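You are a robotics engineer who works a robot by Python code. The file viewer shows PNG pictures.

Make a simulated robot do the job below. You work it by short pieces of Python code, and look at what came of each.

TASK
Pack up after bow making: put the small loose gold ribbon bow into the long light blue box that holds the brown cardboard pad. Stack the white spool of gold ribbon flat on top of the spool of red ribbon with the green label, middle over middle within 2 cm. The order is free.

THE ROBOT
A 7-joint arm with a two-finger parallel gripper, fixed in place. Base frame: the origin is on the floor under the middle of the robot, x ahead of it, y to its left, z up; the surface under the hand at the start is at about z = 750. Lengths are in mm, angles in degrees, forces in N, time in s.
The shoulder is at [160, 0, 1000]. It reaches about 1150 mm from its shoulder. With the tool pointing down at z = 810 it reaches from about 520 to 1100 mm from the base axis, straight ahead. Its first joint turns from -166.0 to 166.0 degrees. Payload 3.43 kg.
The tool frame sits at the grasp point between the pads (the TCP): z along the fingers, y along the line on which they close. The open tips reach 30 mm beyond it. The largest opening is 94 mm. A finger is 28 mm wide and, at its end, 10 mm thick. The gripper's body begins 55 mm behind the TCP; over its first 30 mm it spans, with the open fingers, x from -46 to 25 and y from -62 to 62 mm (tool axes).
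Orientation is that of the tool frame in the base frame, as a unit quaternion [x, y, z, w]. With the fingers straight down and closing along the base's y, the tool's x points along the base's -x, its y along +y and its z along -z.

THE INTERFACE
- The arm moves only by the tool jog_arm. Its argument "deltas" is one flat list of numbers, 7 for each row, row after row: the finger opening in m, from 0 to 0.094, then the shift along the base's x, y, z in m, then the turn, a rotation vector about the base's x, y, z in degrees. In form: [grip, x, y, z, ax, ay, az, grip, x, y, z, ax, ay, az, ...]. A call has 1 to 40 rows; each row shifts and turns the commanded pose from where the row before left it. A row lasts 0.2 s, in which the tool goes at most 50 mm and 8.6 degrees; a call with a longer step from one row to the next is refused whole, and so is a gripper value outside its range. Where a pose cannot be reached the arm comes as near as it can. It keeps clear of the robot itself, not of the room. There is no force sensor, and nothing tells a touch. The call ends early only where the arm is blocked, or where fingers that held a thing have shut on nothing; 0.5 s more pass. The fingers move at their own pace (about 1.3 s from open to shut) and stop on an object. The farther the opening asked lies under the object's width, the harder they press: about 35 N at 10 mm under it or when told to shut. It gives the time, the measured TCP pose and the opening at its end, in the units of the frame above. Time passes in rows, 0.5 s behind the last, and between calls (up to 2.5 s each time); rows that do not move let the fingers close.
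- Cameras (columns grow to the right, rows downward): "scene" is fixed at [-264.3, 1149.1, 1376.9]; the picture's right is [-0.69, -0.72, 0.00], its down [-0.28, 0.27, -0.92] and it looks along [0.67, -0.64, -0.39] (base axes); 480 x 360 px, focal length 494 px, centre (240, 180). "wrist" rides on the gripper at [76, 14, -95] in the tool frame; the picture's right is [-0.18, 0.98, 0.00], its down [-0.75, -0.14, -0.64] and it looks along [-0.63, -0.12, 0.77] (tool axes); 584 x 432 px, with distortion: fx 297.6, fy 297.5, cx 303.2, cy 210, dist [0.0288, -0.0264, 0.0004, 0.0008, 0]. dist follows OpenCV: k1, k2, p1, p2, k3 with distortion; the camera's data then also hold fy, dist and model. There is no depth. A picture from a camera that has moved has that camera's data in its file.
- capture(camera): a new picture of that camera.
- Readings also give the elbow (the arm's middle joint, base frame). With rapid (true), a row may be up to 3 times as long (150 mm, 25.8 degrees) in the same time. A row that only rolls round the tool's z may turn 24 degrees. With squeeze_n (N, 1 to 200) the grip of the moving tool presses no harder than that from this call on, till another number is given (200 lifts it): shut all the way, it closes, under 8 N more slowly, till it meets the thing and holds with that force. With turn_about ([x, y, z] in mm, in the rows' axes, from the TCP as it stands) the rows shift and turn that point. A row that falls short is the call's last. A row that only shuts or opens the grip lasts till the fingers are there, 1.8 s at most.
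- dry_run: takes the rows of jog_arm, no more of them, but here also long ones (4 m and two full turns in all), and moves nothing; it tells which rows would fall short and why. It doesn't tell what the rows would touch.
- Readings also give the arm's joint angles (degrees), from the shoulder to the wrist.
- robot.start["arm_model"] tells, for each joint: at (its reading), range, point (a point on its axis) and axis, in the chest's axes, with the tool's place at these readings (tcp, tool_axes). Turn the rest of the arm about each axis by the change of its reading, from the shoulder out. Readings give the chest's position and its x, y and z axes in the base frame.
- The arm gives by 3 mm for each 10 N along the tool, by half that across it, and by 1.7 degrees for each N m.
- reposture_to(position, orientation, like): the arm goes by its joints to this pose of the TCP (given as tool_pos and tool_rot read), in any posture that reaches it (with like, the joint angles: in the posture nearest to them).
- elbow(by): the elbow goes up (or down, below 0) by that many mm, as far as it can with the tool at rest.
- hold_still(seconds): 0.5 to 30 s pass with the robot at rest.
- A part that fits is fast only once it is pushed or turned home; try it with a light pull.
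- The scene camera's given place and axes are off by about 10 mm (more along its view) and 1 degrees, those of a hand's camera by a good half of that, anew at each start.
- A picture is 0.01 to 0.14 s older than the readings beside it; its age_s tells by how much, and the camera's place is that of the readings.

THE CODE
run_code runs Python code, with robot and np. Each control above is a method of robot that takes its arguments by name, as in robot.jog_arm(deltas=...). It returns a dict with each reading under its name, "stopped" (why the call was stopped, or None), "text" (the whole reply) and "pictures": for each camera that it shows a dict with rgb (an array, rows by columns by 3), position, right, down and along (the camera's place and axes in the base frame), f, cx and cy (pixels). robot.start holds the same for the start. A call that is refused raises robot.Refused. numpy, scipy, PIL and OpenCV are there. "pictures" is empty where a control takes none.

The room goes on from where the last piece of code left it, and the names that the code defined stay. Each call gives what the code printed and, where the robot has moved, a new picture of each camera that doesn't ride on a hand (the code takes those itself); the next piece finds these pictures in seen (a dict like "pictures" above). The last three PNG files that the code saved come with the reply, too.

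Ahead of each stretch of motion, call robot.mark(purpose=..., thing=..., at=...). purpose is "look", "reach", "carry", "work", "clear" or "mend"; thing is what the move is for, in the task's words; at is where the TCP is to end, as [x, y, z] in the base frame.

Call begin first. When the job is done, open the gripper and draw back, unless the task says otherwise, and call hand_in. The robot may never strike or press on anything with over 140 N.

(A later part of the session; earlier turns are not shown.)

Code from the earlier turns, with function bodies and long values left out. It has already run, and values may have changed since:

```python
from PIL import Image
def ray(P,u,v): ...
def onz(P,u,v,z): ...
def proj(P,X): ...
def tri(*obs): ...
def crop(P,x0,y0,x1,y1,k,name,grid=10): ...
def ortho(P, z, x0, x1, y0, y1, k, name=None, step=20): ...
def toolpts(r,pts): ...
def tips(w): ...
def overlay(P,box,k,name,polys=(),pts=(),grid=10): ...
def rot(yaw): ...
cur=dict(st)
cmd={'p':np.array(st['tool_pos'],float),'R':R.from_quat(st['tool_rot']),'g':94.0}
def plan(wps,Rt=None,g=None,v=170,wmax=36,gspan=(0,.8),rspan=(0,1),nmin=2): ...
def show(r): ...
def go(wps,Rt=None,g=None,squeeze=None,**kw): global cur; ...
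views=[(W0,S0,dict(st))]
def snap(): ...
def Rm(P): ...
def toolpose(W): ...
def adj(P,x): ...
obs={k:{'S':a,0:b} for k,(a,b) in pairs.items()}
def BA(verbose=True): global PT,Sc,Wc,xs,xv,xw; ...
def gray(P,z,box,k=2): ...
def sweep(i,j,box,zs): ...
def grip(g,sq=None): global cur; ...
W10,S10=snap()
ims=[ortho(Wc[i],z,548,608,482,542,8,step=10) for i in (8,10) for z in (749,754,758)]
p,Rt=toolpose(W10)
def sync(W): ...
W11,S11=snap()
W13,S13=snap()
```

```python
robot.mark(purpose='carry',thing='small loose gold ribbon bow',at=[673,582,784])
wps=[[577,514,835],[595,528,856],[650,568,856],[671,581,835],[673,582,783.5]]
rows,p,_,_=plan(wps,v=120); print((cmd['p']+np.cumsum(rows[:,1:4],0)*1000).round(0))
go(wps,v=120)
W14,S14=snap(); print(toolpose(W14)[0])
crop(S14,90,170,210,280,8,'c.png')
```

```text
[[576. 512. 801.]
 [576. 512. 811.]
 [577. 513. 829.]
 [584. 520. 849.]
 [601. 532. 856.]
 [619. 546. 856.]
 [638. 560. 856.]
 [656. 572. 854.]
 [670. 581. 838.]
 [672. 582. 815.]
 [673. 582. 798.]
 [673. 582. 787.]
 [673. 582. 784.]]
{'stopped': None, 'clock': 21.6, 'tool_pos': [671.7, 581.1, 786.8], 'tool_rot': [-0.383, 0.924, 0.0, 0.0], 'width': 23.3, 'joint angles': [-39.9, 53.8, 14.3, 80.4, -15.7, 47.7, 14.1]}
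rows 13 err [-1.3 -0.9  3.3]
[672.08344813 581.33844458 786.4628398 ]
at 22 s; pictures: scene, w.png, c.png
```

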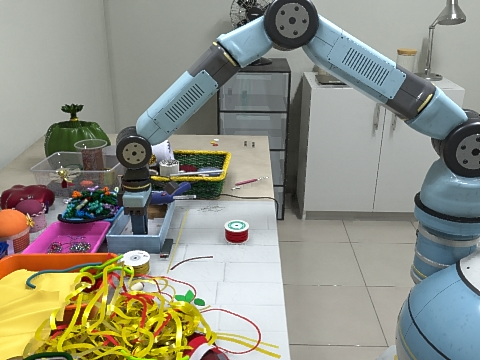

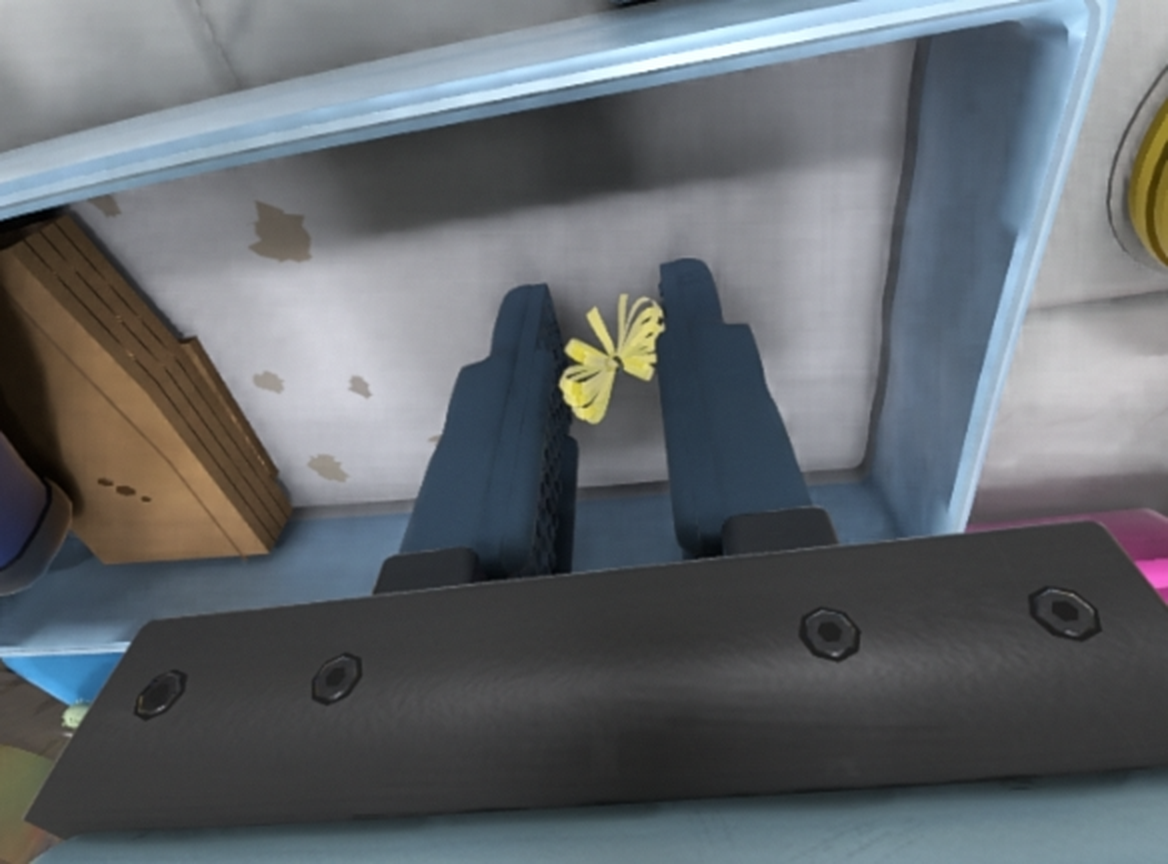

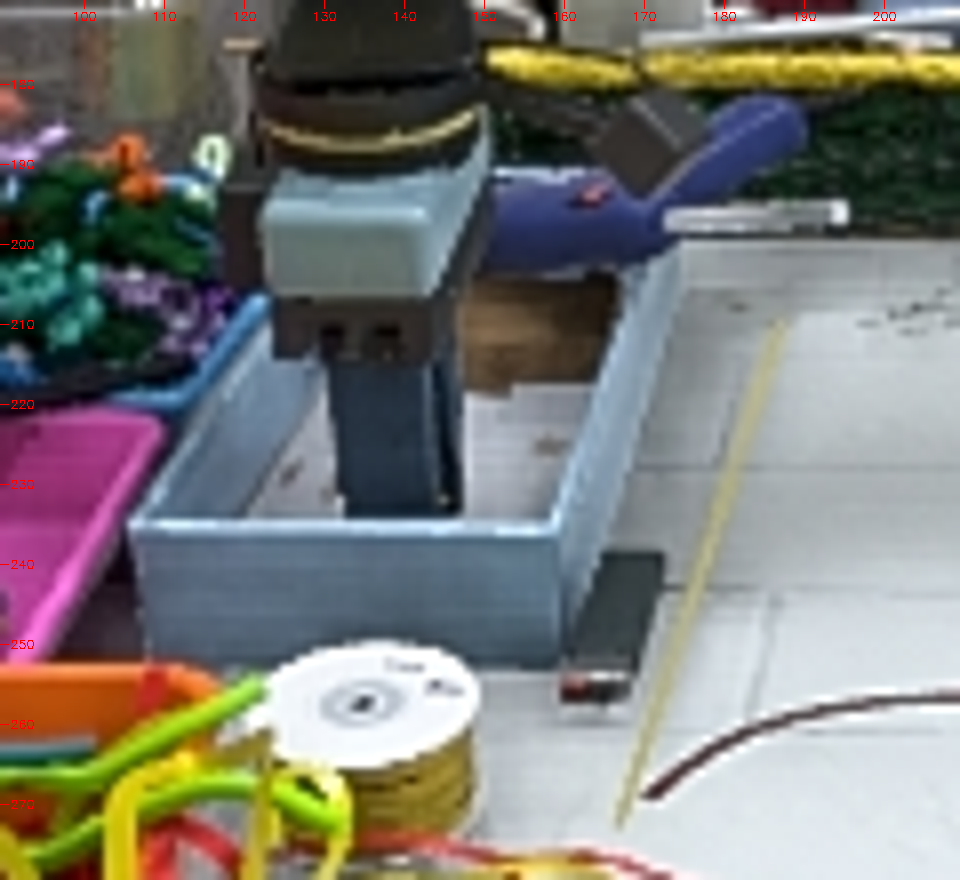

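```python
def circ(c,r,z): t=np.linspace(0,2*np.pi,60); return np.stack([c[0]+r*np.cos(t),c[1]+r*np.sin(t),np.full(60,z)],1)
for z in (776,780,785): print(onz(Sc,134.7,257.4,z), np.linalg.norm(onz(Sc,149.3,257,z)-onz(Sc,134.7,257.4,z)))
c=onz(Sc,134.7,257.4,780)
overlay(Sc,(70,220,190,320),10,'a.png',[circ(c,31,780),circ(c,31,749)])
overlay(Wc[10],(424,130,584,320),5,'b.png',[circ(c,31,780),circ(c,31,749)])
overlay(adj(W14,xw),(424,0,584,320),3,'c.png',[circ(c,31,780),circ(c,31,749)],grid=20)
```

```text
[573.18671099 659.19704185 776.        ] 32.09210132217592
[567.57896981 662.44738522 780.        ] 31.876582262517143
[560.56929333 666.51031444 785.        ] 31.607183437944062
at 22 s; pictures: a.png, b.png, c.png
```

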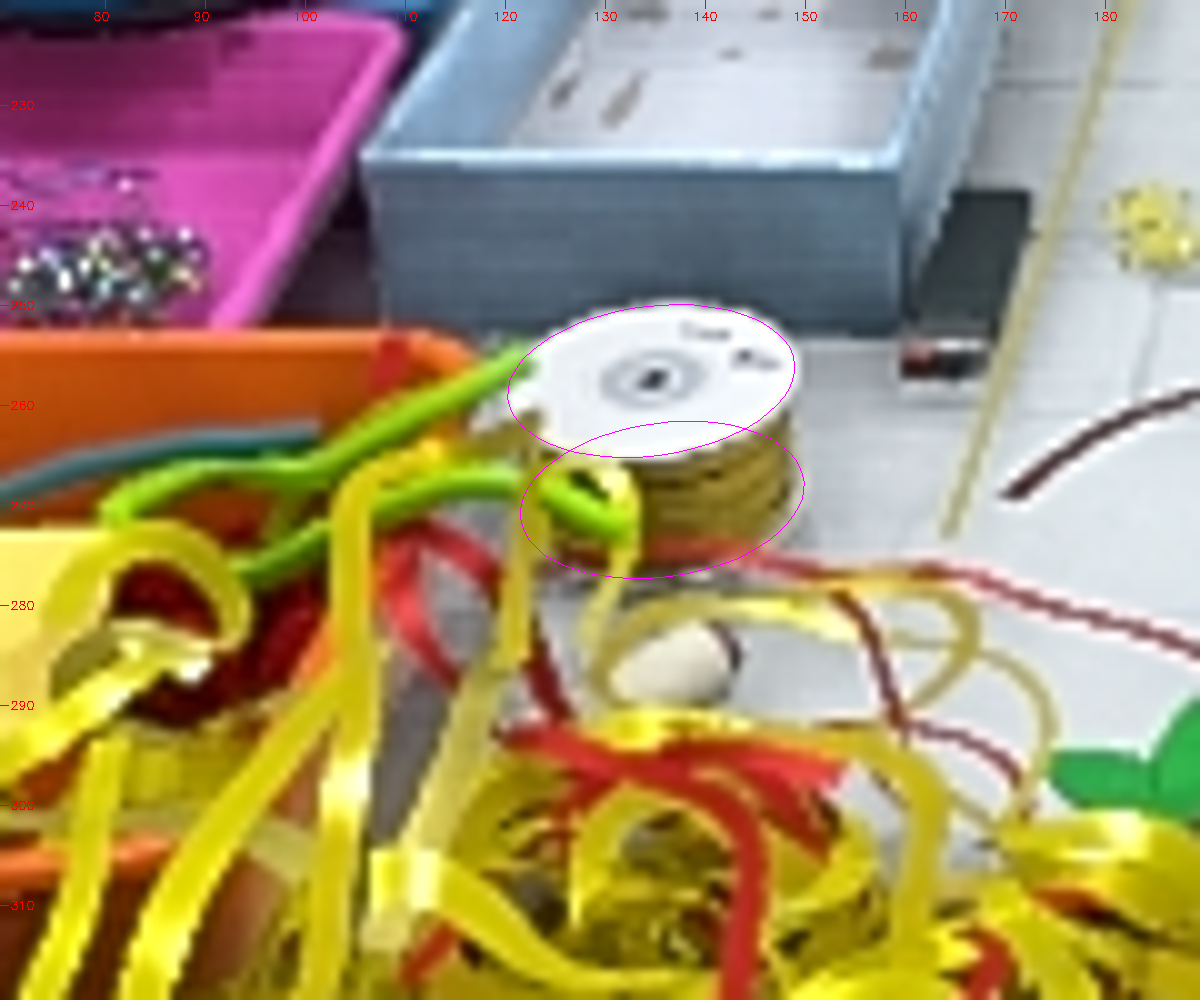

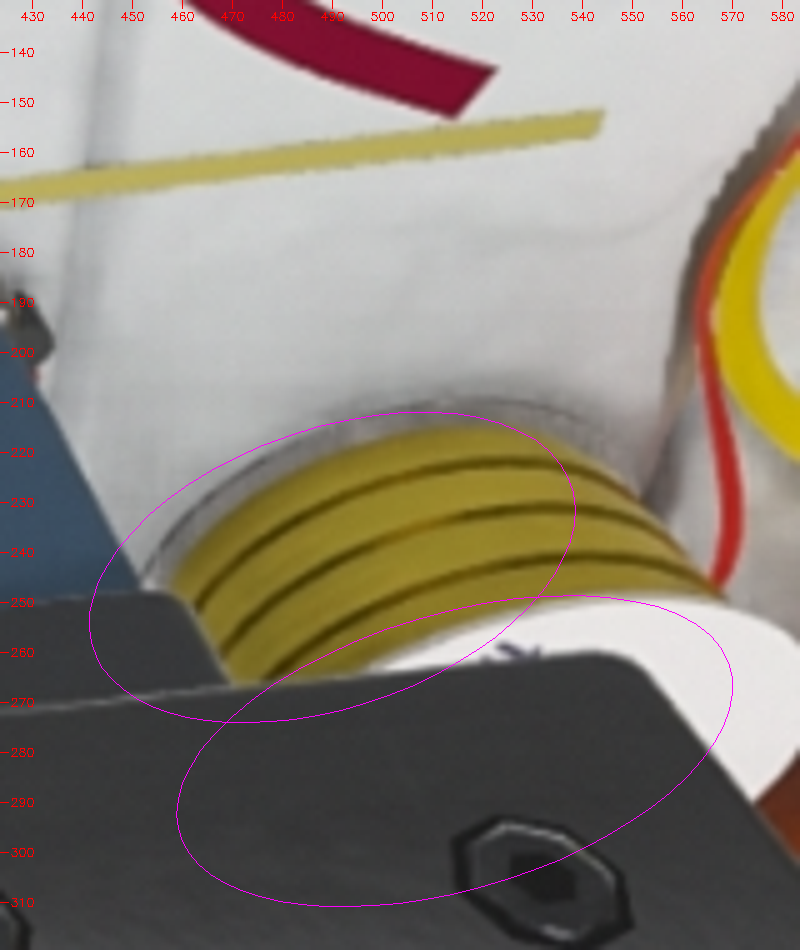

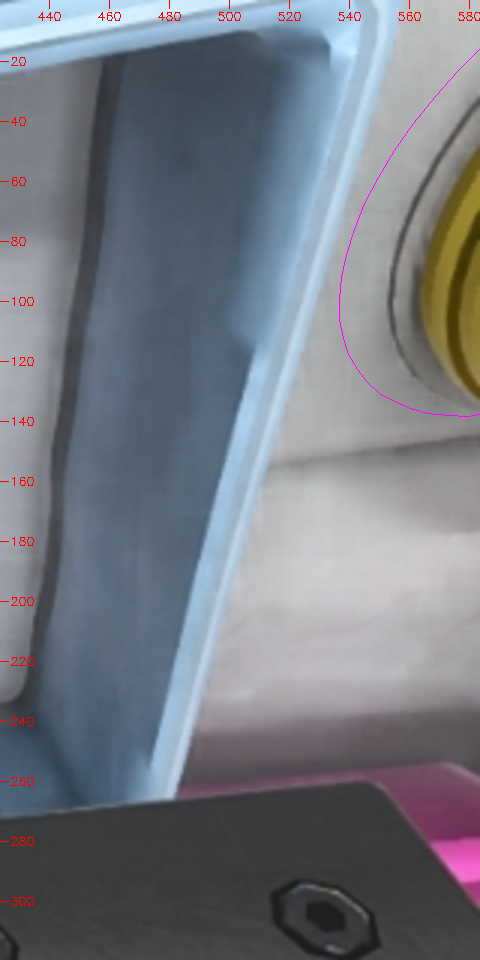

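```python
robot.mark(purpose='clear',thing='small loose gold ribbon bow',at=[673,582,784])
cur=robot.jog_arm(deltas=[0,0,0,-.002,0,0,0, .044,0,0,0,0,0,0]); cmd['p']=cmd['p']+[0,0,-2]; cmd['g']=44; show(cur)
W15,S15=snap(); crop(W15,200,80,420,260,4,'a.png',20)
```

```text
{'stopped': None, 'clock': 22.5, 'tool_pos': [672.9, 580.3, 783.6], 'tool_rot': [-0.383, 0.924, 0.001, -0.001], 'width': 44.1, 'joint angles': [-39.9, 54.1, 14.3, 80.4, -15.7, 47.5, 14.0]}
at 23 s; pictures: scene, w.png, a.png
```

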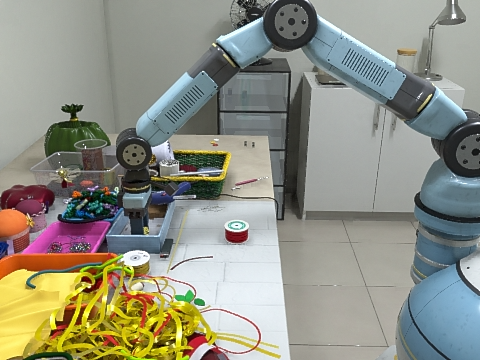

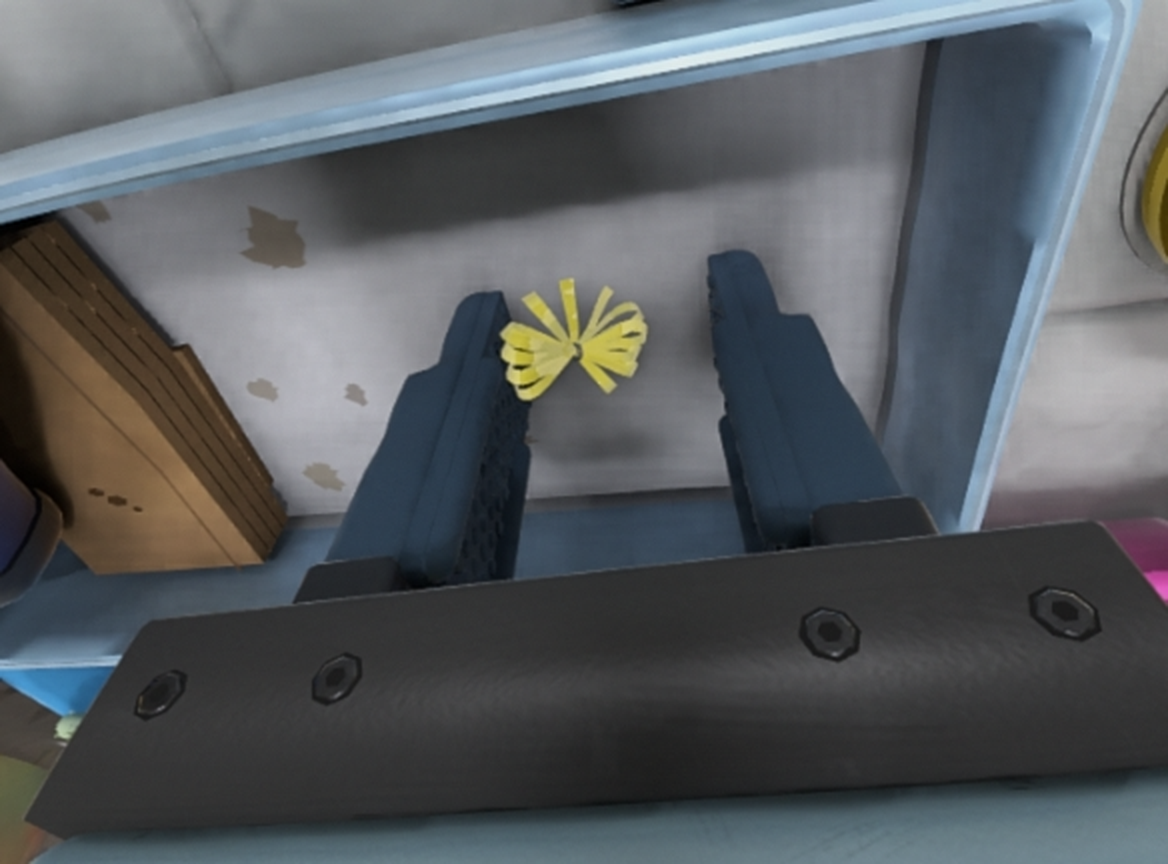

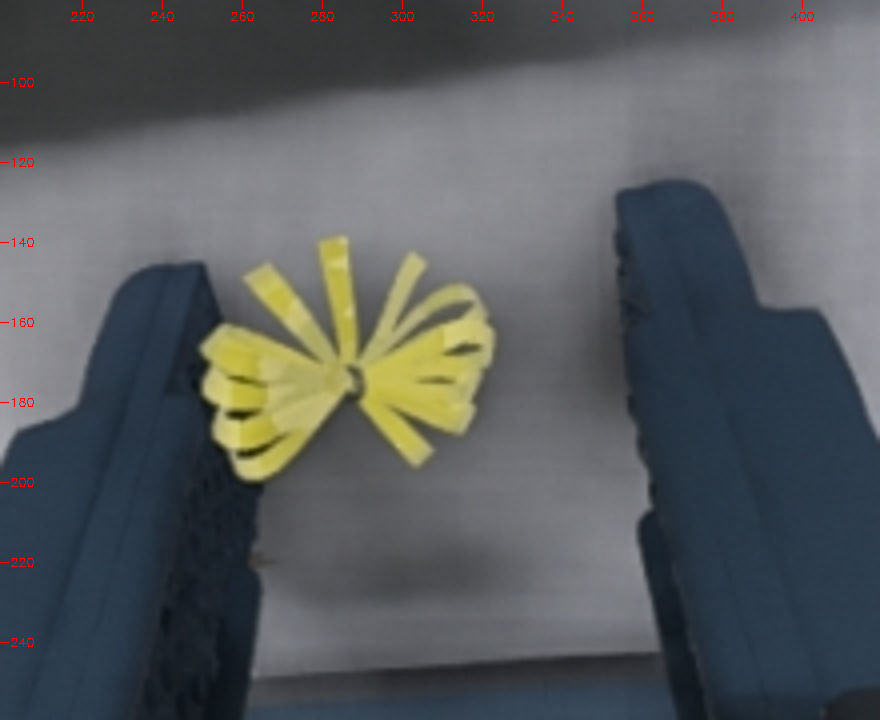

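```python
robot.mark(purpose='reach',thing='white spool of gold ribbon',at=[561,666,783])
wps=[[675,580,800],[673,582,845],[640,607,885],[566,661,890]]
rows,p,Rt,g=plan(wps,rot(130),84,v=110,wmax=55,rspan=(.27,1))
Z=cmd['p'][2]+np.cumsum(rows[:,3])*1000
rows[Z<850,0]=.060
rows=np.vstack([[.060,.0005,-.0005,.001,0,0,0],rows]); rows[1,1:4]-=rows[0,1:4]
print(np.c_[rows[:,0]*1000,(cmd['p']+np.cumsum(rows[:,1:4],0)*1000),rows[:,6]].round(1))
print(robot.dry_run(deltas=[float(x) for x in rows.ravel()])['text'])
```

```text
[[ 60.  673.5 581.5 782.5   0. ]
 [ 60.  673.4 581.6 784.    0. ]
 [ 60.  674.4 580.6 791.5   0. ]
 [ 60.  675.  580.  804.3   0. ]
 [ 60.  674.5 580.5 822.1   0. ]
 [ 60.  673.3 581.7 841.2   0.9]
 [ 84.  668.3 585.7 859.   10.3]
 [ 84.  658.  593.5 873.2  10.3]
 [ 84.  645.1 603.2 883.3  10.3]
 [ 84.  630.  614.4 886.5  10.3]
 [ 84.  614.6 625.8 888.1  10.3]
 [ 84.  599.1 637.  889.2  10.3]
 [ 84.  584.7 647.5 889.8   9.6]
 [ 84.  574.3 655.  890.    6.9]
 [ 84.  568.1 659.5 890.    4.1]
 [ 84.  566.  661.  890.    1.4]]
every row is in reach
at 23 s; pictures: scene
```

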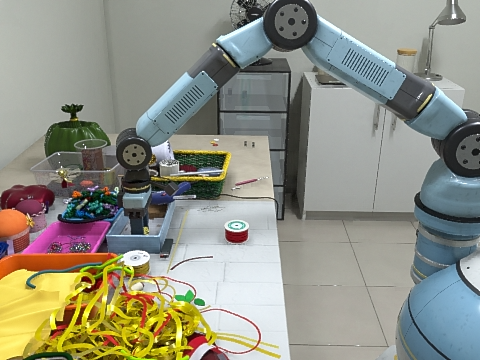

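```python
rows,p,Rt,g=plan(wps,rot(130),84,v=110,wmax=42,rspan=(.26,1))
Z=cmd['p'][2]+np.cumsum(rows[:,3])*1000
rows[Z<850,0]=.060
print(rows[:,6].max(),len(rows),Z[:5])
cur=robot.jog_arm(deltas=[float(x) for x in rows.ravel()],squeeze_n=15); cmd.update(p=p,R=Rt,g=g); show(cur)
W16,S16=snap(); print(toolpose(W16)[0]); crop(S16,70,130,210,300,6,'c.png')
ortho(adj(W16,xw),784,470,650,580,780,5,'a.png',step=10);
```

```text
8.05325620823777 19 [783.05729951 787.73317651 795.60033268 806.75008081 821.08447406]
{'stopped': None, 'clock': 26.7, 'tool_pos': [566.6, 660.9, 891.0], 'tool_rot': [0.907, -0.422, 0.0, 0.003], 'width': 84.3, 'joint angles': [-37.9, 51.2, 35.6, 78.6, -31.5, 60.4, -51.1]}
[567.07981855 660.54422299 889.65354835]
at 27 s; pictures: scene, w.png, c.png, a.png
```

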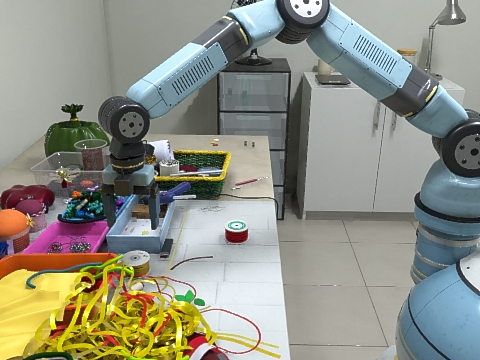

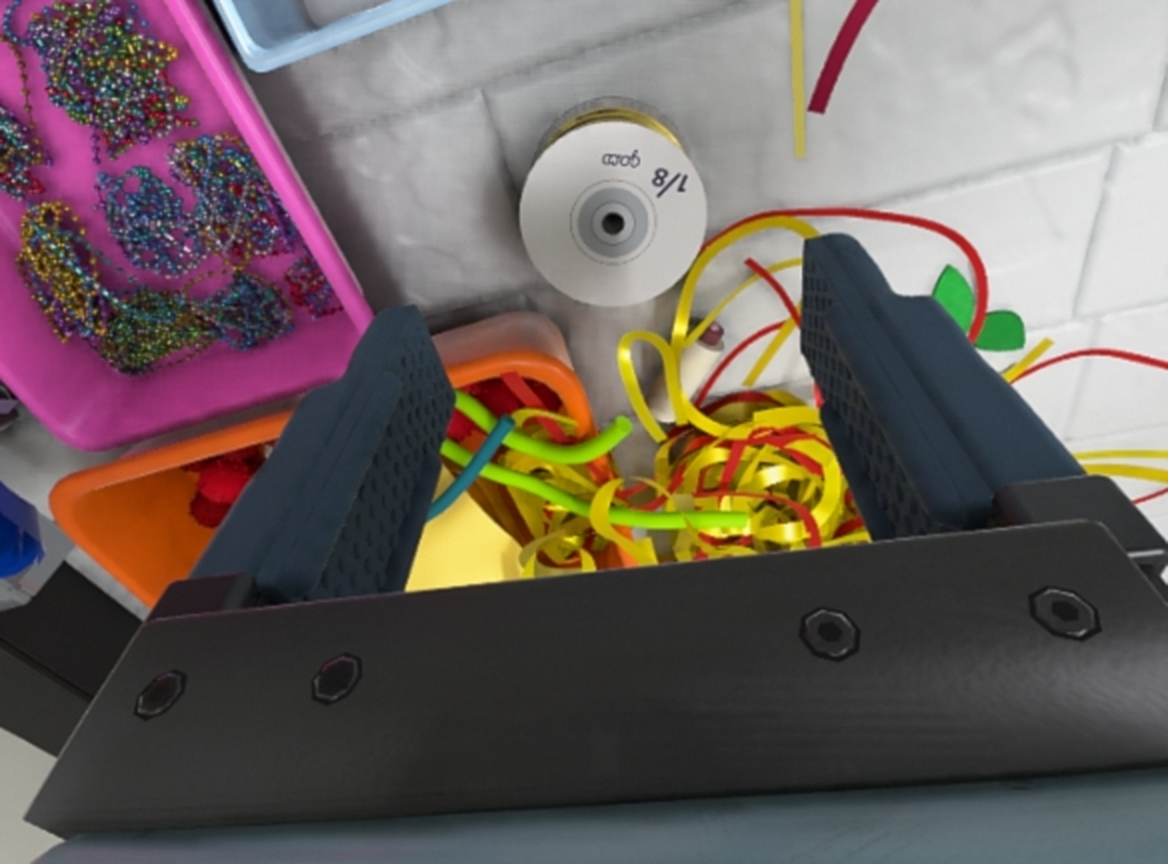

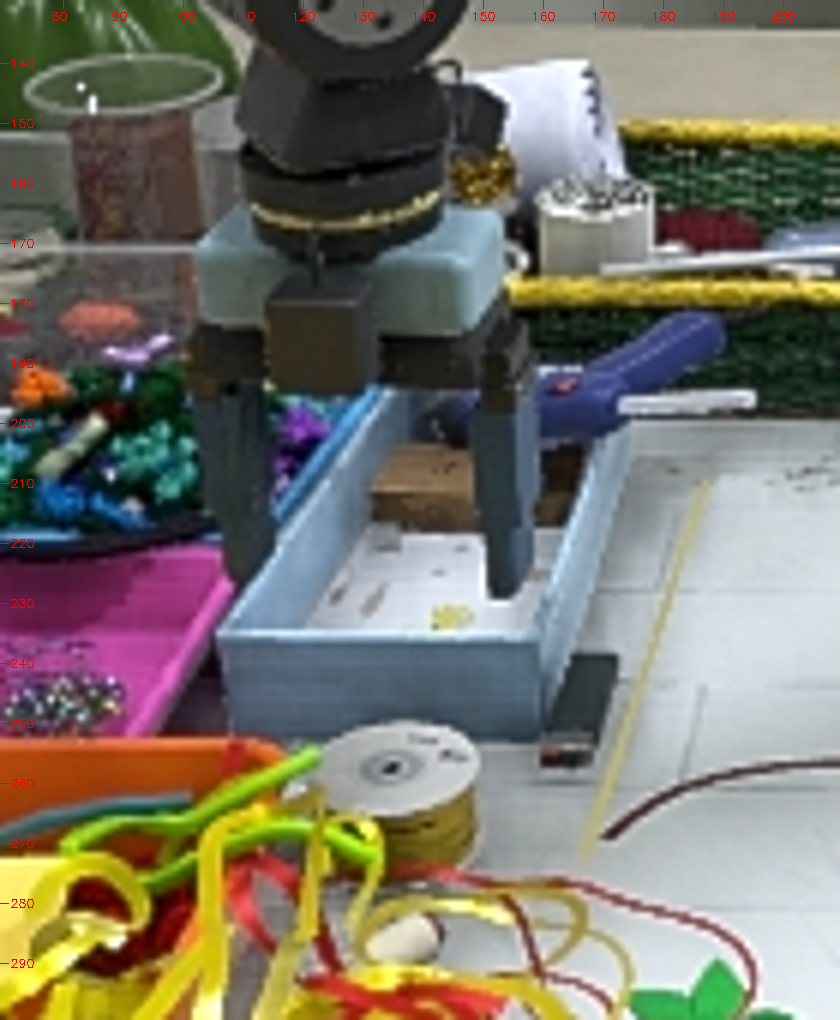

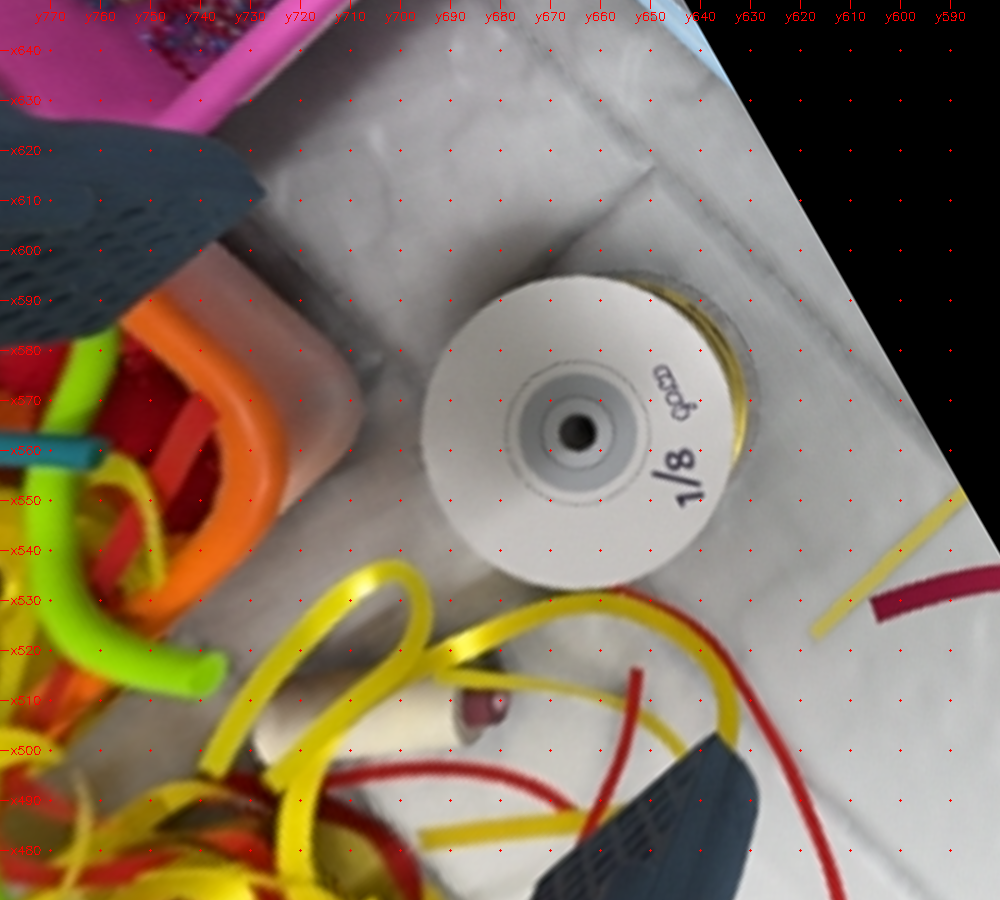

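```python
print(len(views))
obs['white']={'S':(134.7,257.4),16:(306.2,111.3)}
obs['g1']={'S':(121.8,255.5),16:(310.5,211.5)}
obs['g2']={'S':(132,272),16:(372.5,260)}
obs['teal']={'S':(101,262.7),16:(253.5,210.5)}
obs['boxB'][16]=(127.5,32)
obs['leaf']={'S':(189.5,289.5),16:(474.3,131.7)}
BA()
W=Wc[16]; c=PT['white']
for z in (790,800,810,820): print('rim',z,onz(W,281,183,z).round(0),proj(Sc,onz(W,281,183,z)).round(1),proj(Sc,onz(W,250,176,z)).round(1))
for z in (790,800,810,820): print('loop',z,onz(W,320,167,z).round(0),proj(Sc,onz(W,320,167,z)).round(1))
for z in (750,760,770,780): print('red',z,onz(W,385,107.5,z).round(0),proj(Sc,onz(W,385,107.5,z)).round(1))
def fing_polys(p,yaw,w,z):
    T=np.array([p[0],p[1],z+30])+rot(yaw).apply(tips(w+3)); return [T[:4],T[4:]]
overlay(W,(190,0,450,240),5,'a.png',fing_polys(c,145,78,755)+[circ(c,31.3,c[2]),circ(c,31.3,749)],grid=20)
```

```text
17
cost 12.744359973891815 xw [-1.37  0.71  6.53 -0.1   0.21 -0.2 ] xs [ 2.64  2.17  7.76 -0.62  0.42 -0.19] fz [-0.44  0.9  -0.06]
red [515.9 403.8 785. ] [0.6 0.9 1.1] [0.1, 0.7, 0.8, 0.2, 0.7, 0.5, 0.3, 0.2]
bow [580.7 513.7 753.8] [0.7 0.6 1.6] [0.6, 0.3, 1.2, 0.3, 0.4]
stick [723.3 400.1 749.3] [2.1 1.4 2.4] [0.3, 0.1, 0.3]
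boxA [585.9 584.6 797.1] [0.8 0.6 1.7] [0.4, 0.5, 0.6]
boxC [832.6 484.  795.1] [3.  1.5 2.5] [0.1, 0.1]
glue [623.1 446.1 840.8] [1.  0.6 1.1] [0.5, 0.2, 0.1, 0.1]
sw [723.2 469.7 820.2] [2.1 1.2 2.1] [0.2, 0.2]
lighter [566.6 594.6 756.1] [1.  1.1 1.8] [0.1, 0.1]
paper [597.9 177.3 745.9] [1.8 2.3 2.5] [0.2, 0.2, 0.2]
spot [742.6 399.1 747.1] [2.1 1.2 1.9] [0.1, 0.6, 0.4, 0.2]
st1 [723.2 573.4 752.5] [2.1 0.7 2.1] [0.3, 0.2, 0.2]
st2 [727.  538.1 752. ] [2.4 0.8 2.1] [0.1, 0.2, 0.2, 0.3]
st3 [762.8 540.9 750.5] [3.1 1.2 3.1] [0.1, 0.2]
st4 [738.7 581.2 752. ] [2.2 0.8 2.1] [0.2, 0.1, 0.1]
boxB [670.1 670.4 796.9] [1.1 0.9 1.9] [0.3, 0.3, 0.2]
tail1 [578.1 499.6 750.2] [0.7 0.7 1.8] [0.3, 0.2, 0.1]
smudge [589.1 522.8 748.1] [1.  0.7 2.2] [0.1, 0.0]
knot2 [576.4 512.7 753.4] [0.7 0.5 1.6] [0.3, 0.3]
tailB [562.8 506.8 749.9] [0.6 0.5 1.6] [0.1, 0.1]
rib [488.  504.9 746.6] [1.9 2.8 6.6] [0.3, 0.3, 0.6]
rib2 [493.1 501.4 747.9] [1.7 3.  6.6] [0.2, 0.2, 0.1]
white [563.1 665.  783.2] [0.8 0.9 1.7] [0.0, 0.0]
g1 [533.  711.9 822.1] [1.1 1.2 1.5] [0.0, 0.0]
g2 [465.  730.1 823.6] [1.5 1.4 1.4] [0.3, 0.2]
teal [563.7 744.6 805. ] [1.  1.4 1.6] [0.2, 0.2]
leaf [426.5 622.9 749.3] [1.3 0.9 1.6] [0.1, 0.1]
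rim 790 [553. 721. 790.] [[114.2 266.5]] [[105.9 263.1]]
rim 800 [556. 715. 800.] [[115.7 260.8]] [[107.9 257.6]]
rim 810 [558. 708. 810.] [[117.3 255. ]] [[109.9 252.1]]
rim 820 [561. 702. 820.] [[118.9 249.4]] [[111.9 246.7]]
loop 790 [534. 694. 790.] [[130.2 265.1]]
loop 800 [538. 689. 800.] [[130.9 259.5]]
loop 810 [542. 684. 810.] [[131.6 253.9]]
loop 820 [545. 679. 820.] [[132.2 248.3]]
red 750 [504. 643. 750.] [[159.6 277.5]]
red 760 [508. 641. 760.] [[158.9 272.4]]
red 770 [513. 639. 770.] [[158.1 267.4]]
red 780 [517. 637. 780.] [[157.4 262.3]]
at 27 s; pictures: a.png
```

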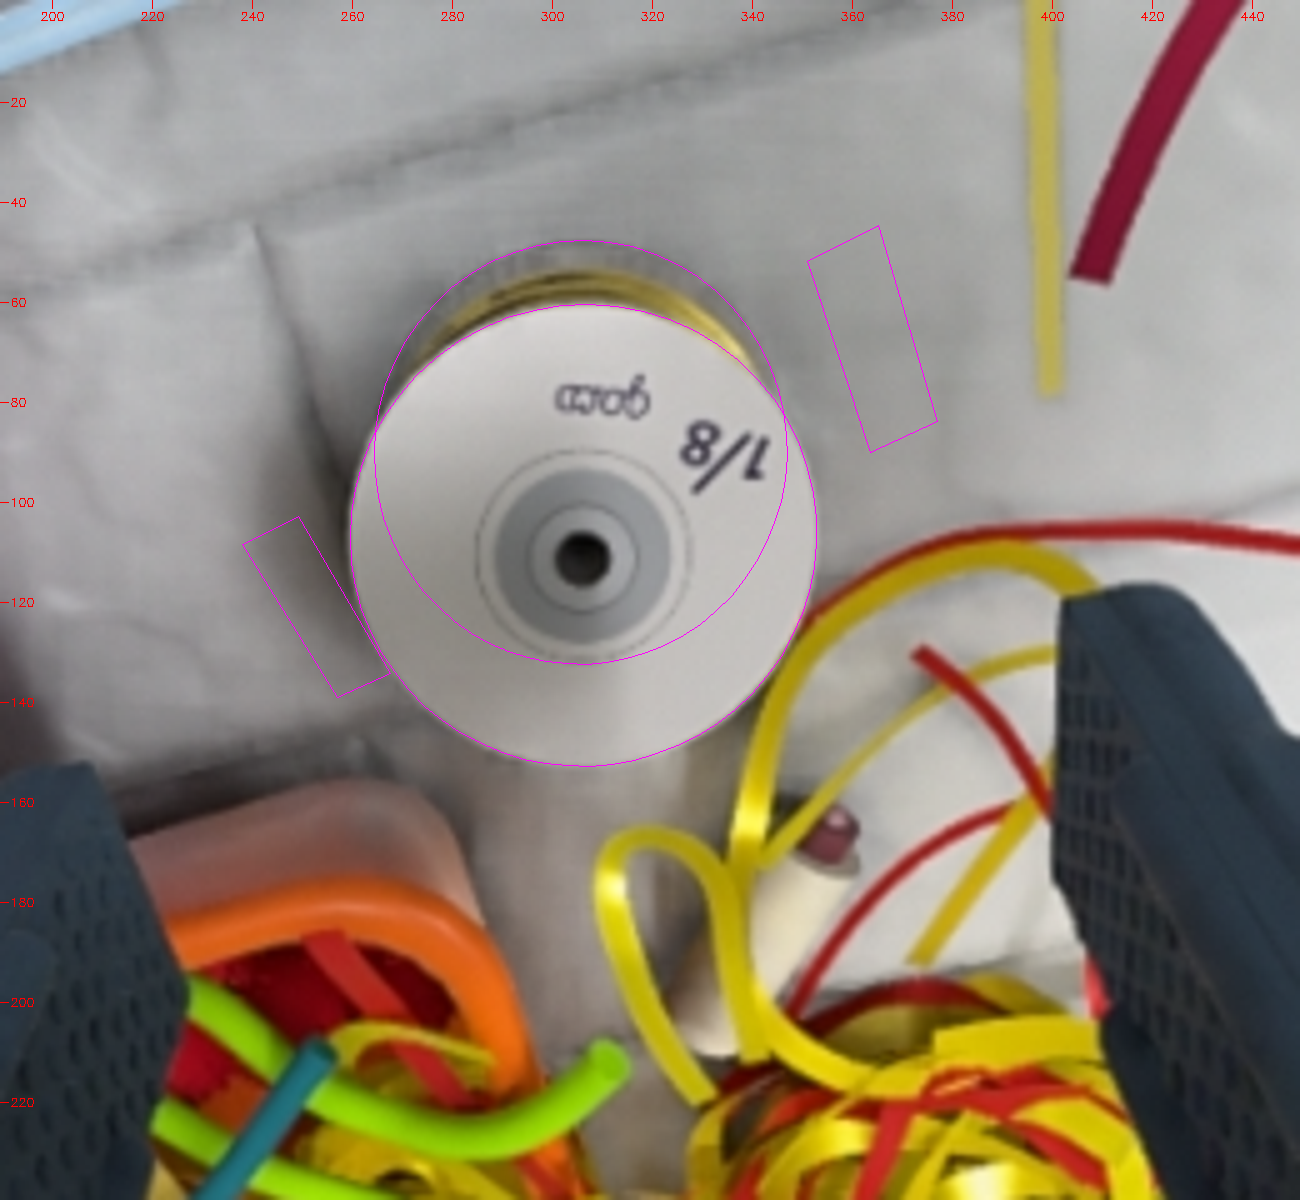

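```python
sync(W16)
robot.mark(purpose='reach',thing='white spool of gold ribbon',at=[563,665,784])
go([[563.3,664.8,830],[563.1,665,783]],rot(131),80,v=120)
W17,S17=snap(); p17,Rt17=toolpose(W17); print(p17)
overlay(adj(W17,xw),(170,80,450,300),4,'a.png',[circ(c,31.3,c[2]),circ(c,31.3,749)],grid=20)
crop(S17,70,180,210,310,7,'c.png')
print(Rt17.T@(c-p17))
```

```text
{'stopped': None, 'clock': 28.6, 'tool_pos': [561.4, 661.7, 784.3], 'tool_rot': [0.91, -0.414, 0.0, 0.0], 'width': 80.1, 'joint angles': [-39.9, 57.7, 32.2, 80.4, -34.9, 51.9, -49.3]}
rows 7 err [-1.7 -3.3  1.3]
[561.32458253 662.20054923 783.16317403]
[-0.96472864 -3.17133409 -0.03905196]
at 29 s; pictures: scene, w.png, a.png, c.png
```

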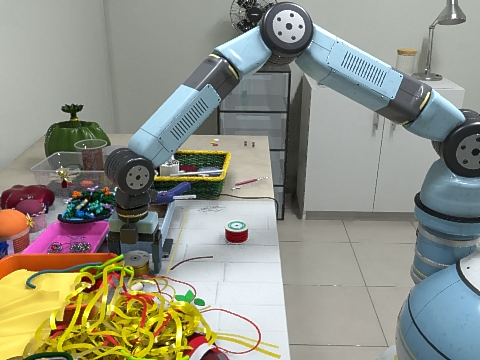

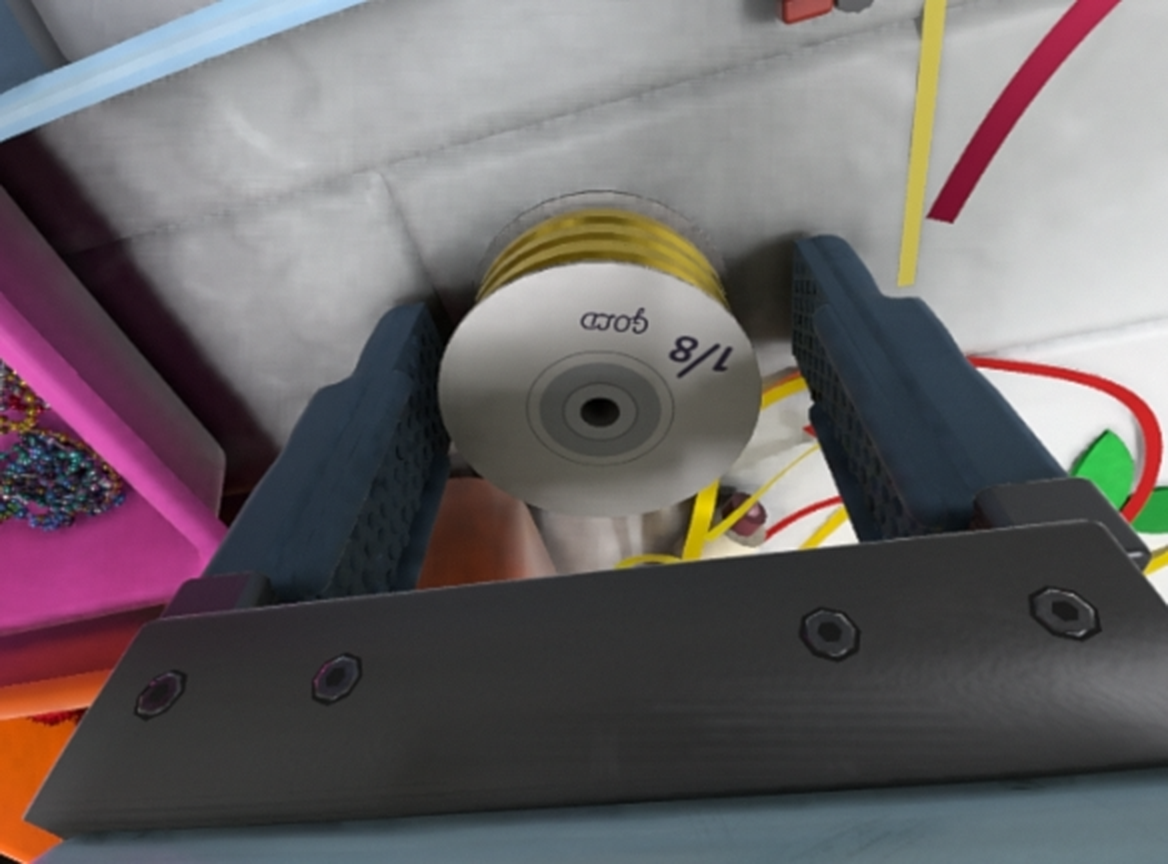

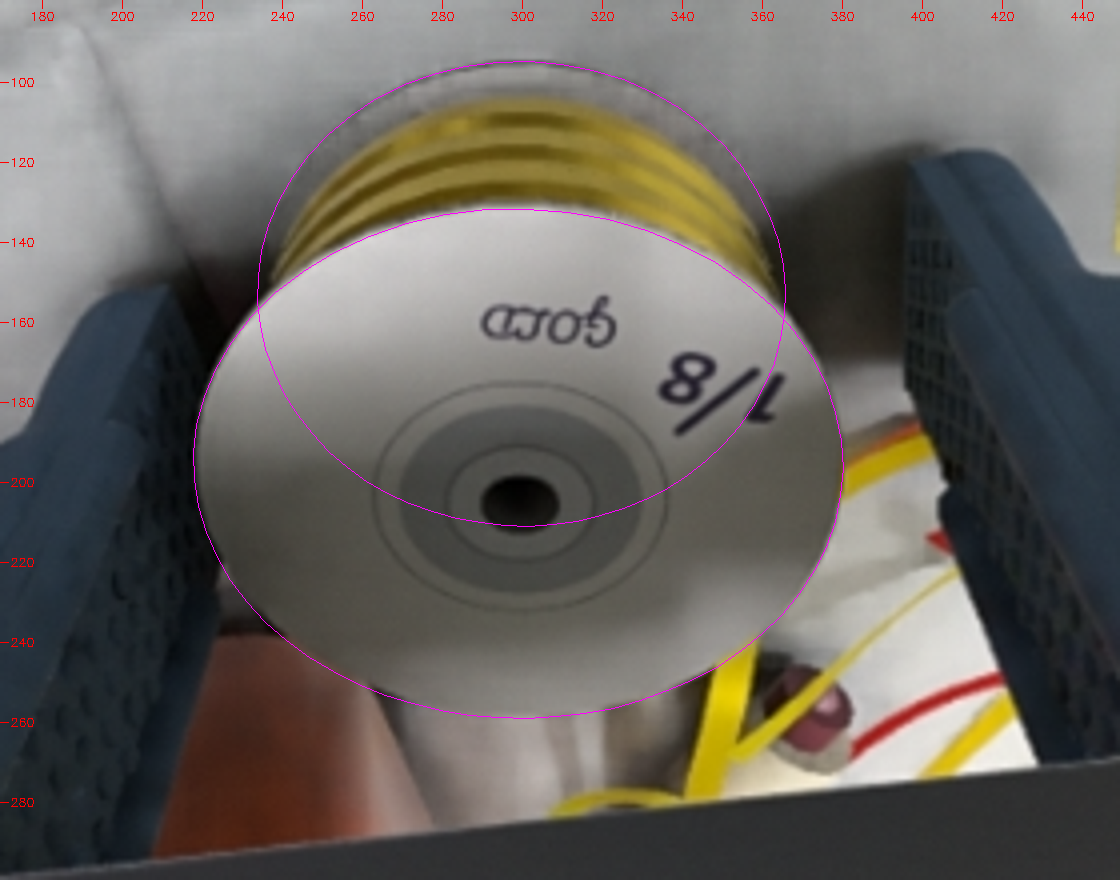

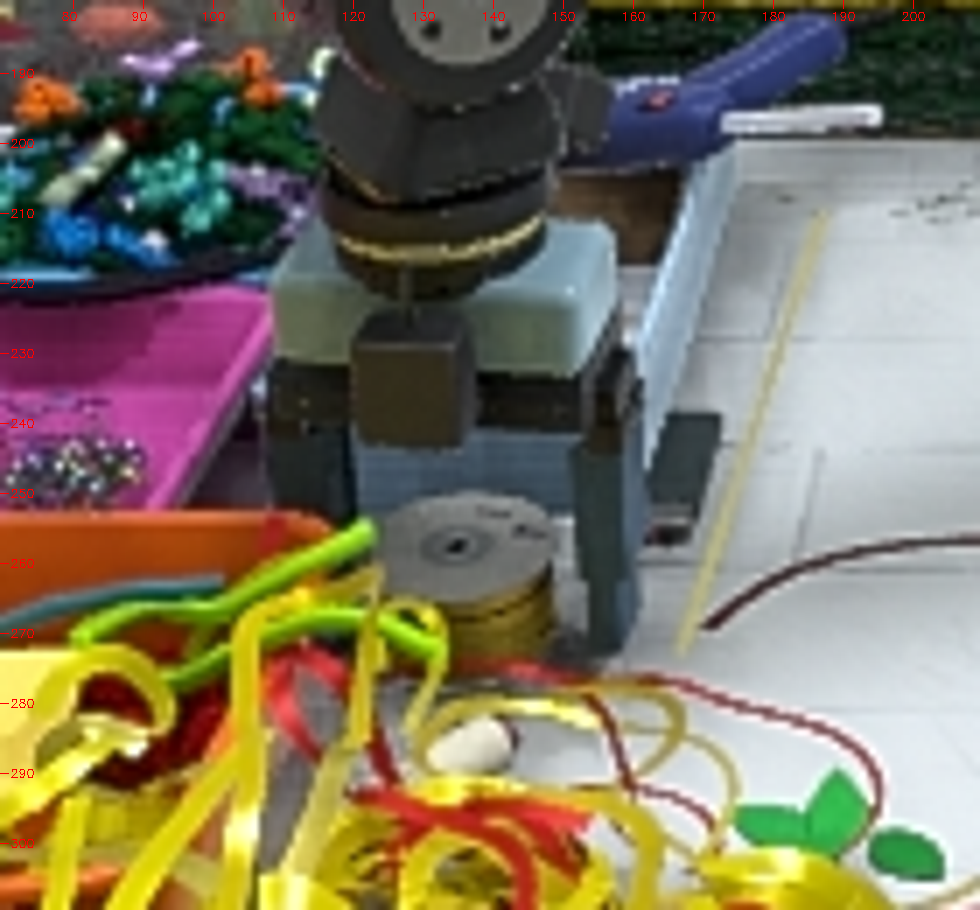

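```python
grip(0,10)
W18,S18=snap(); p18,Rt18=toolpose(W18); print(p18)
crop(W18,170,80,450,300,4,'a.png',20); crop(S18,70,180,210,310,7,'c.png')
```

```text
{'stopped': None, 'clock': 30.4, 'tool_pos': [561.3, 662.6, 784.0], 'tool_rot': [0.91, -0.414, -0.003, 0.0], 'width': 63.2, 'joint angles': [-39.8, 57.8, 32.3, 80.3, -34.8, 52.1, -49.5]}
[561.55820593 662.03438806 782.41177261]
at 30 s; pictures: scene, w.png, a.png, c.png
```

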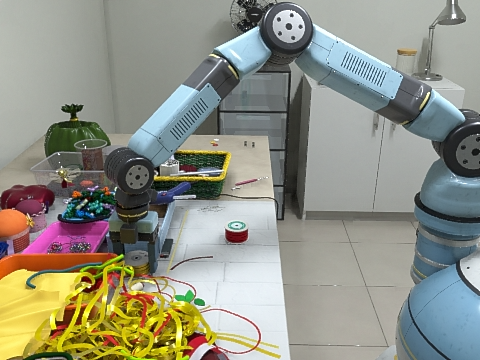

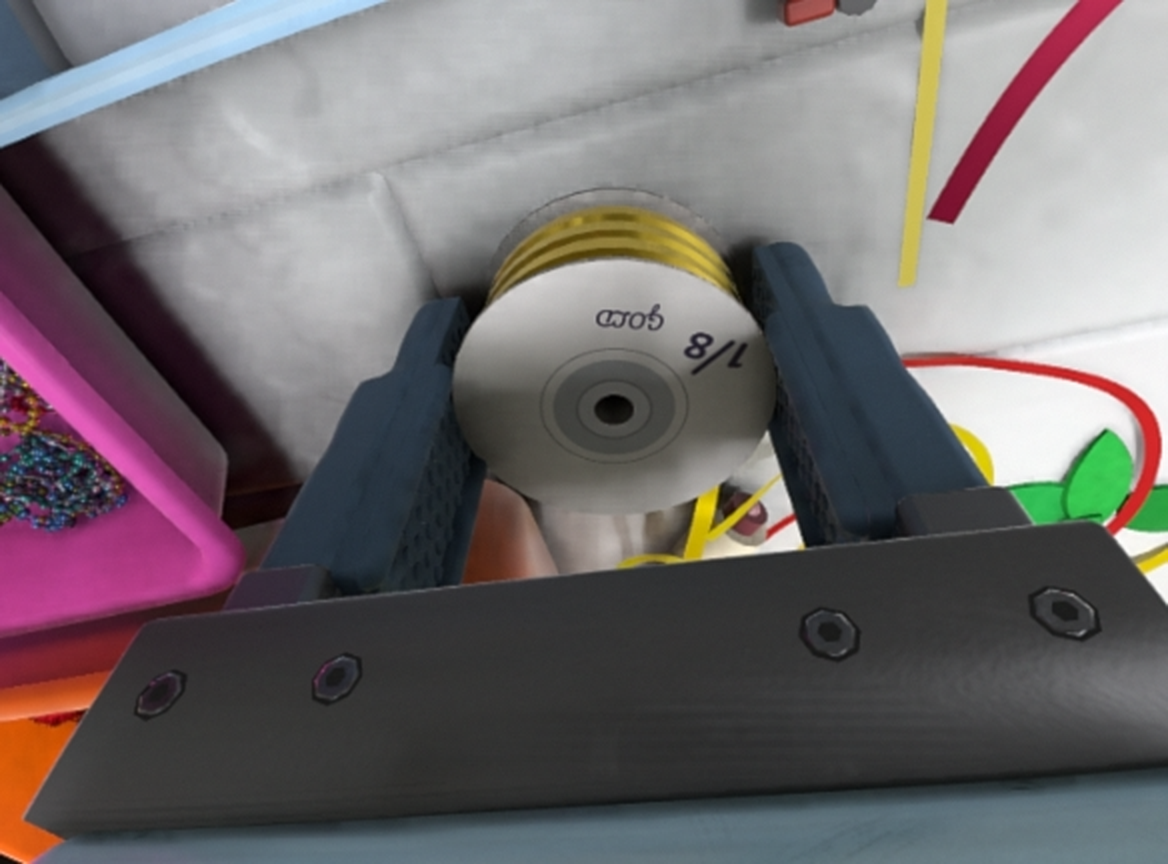

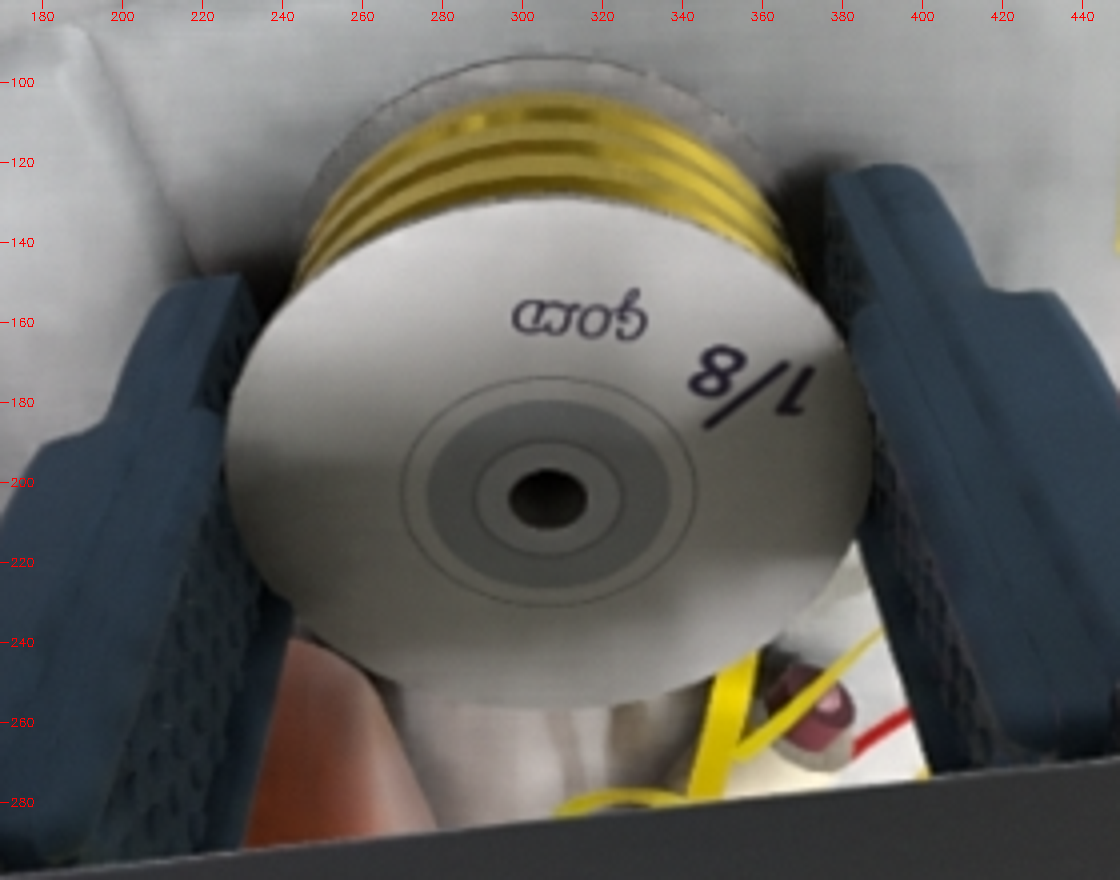

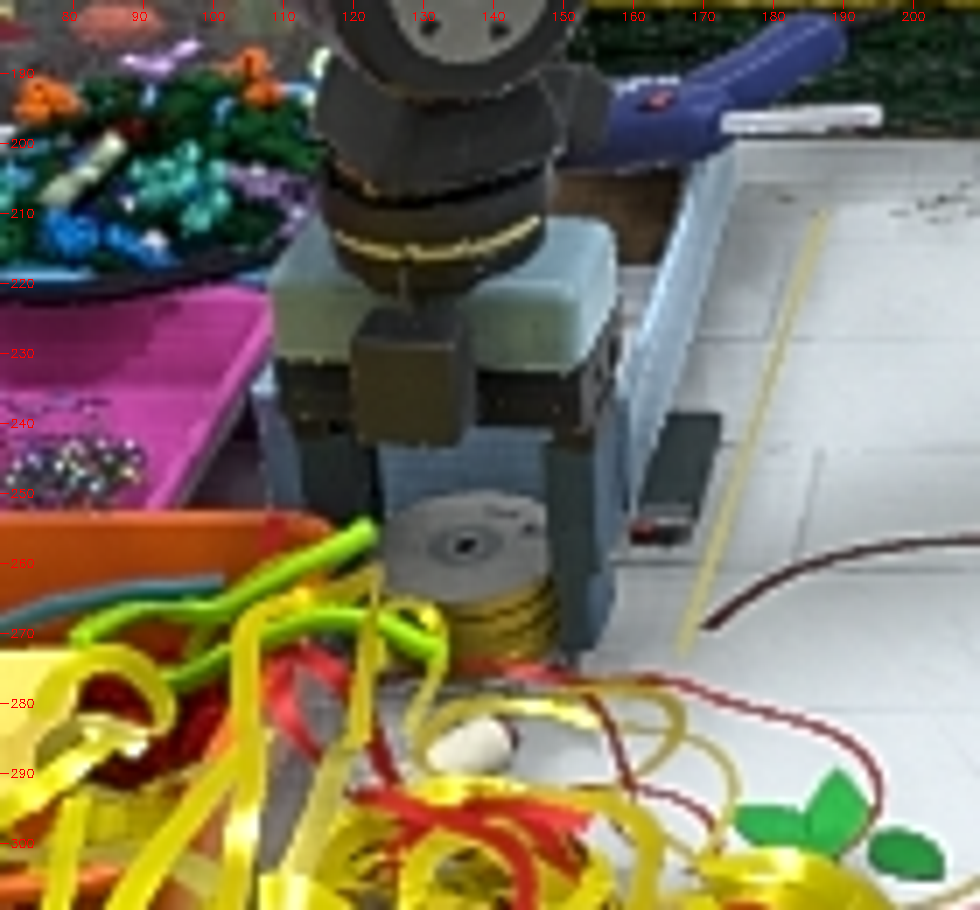

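```python
sync(W18); zg=(783.16+782.41+784.0+784.3)/4
robot.mark(purpose='carry',thing='white spool of gold ribbon',at=[516,404,820])
go([[562.5,661,805],[562,657,845],[555,620,866],[523,440,864],[517,407,850],[516.4,403.6,834]],v=170)
W19,S19=snap(); p19,Rt19=toolpose(W19); print(p19)
rc=PT['red']
overlay(adj(W19,xw),(170,40,450,300),4,'a.png',[circ(rc,30,rc[2]),circ(rc,30,749)],grid=20); crop(S19,190,160,290,260,9,'c.png')
```

```text
{'stopped': None, 'clock': 33.5, 'tool_pos': [516.8, 405.5, 834.5], 'tool_rot': [0.91, -0.414, -0.003, 0.0], 'width': 63.2, 'joint angles': [-21.0, 35.1, 34.3, 120.8, -34.9, 34.2, -50.9]}
rows 14 err [0.4 1.9 0.5]
[516.06289817 405.48931192 832.6904489 ]
at 34 s; pictures: scene, w.png, a.png, c.png
```

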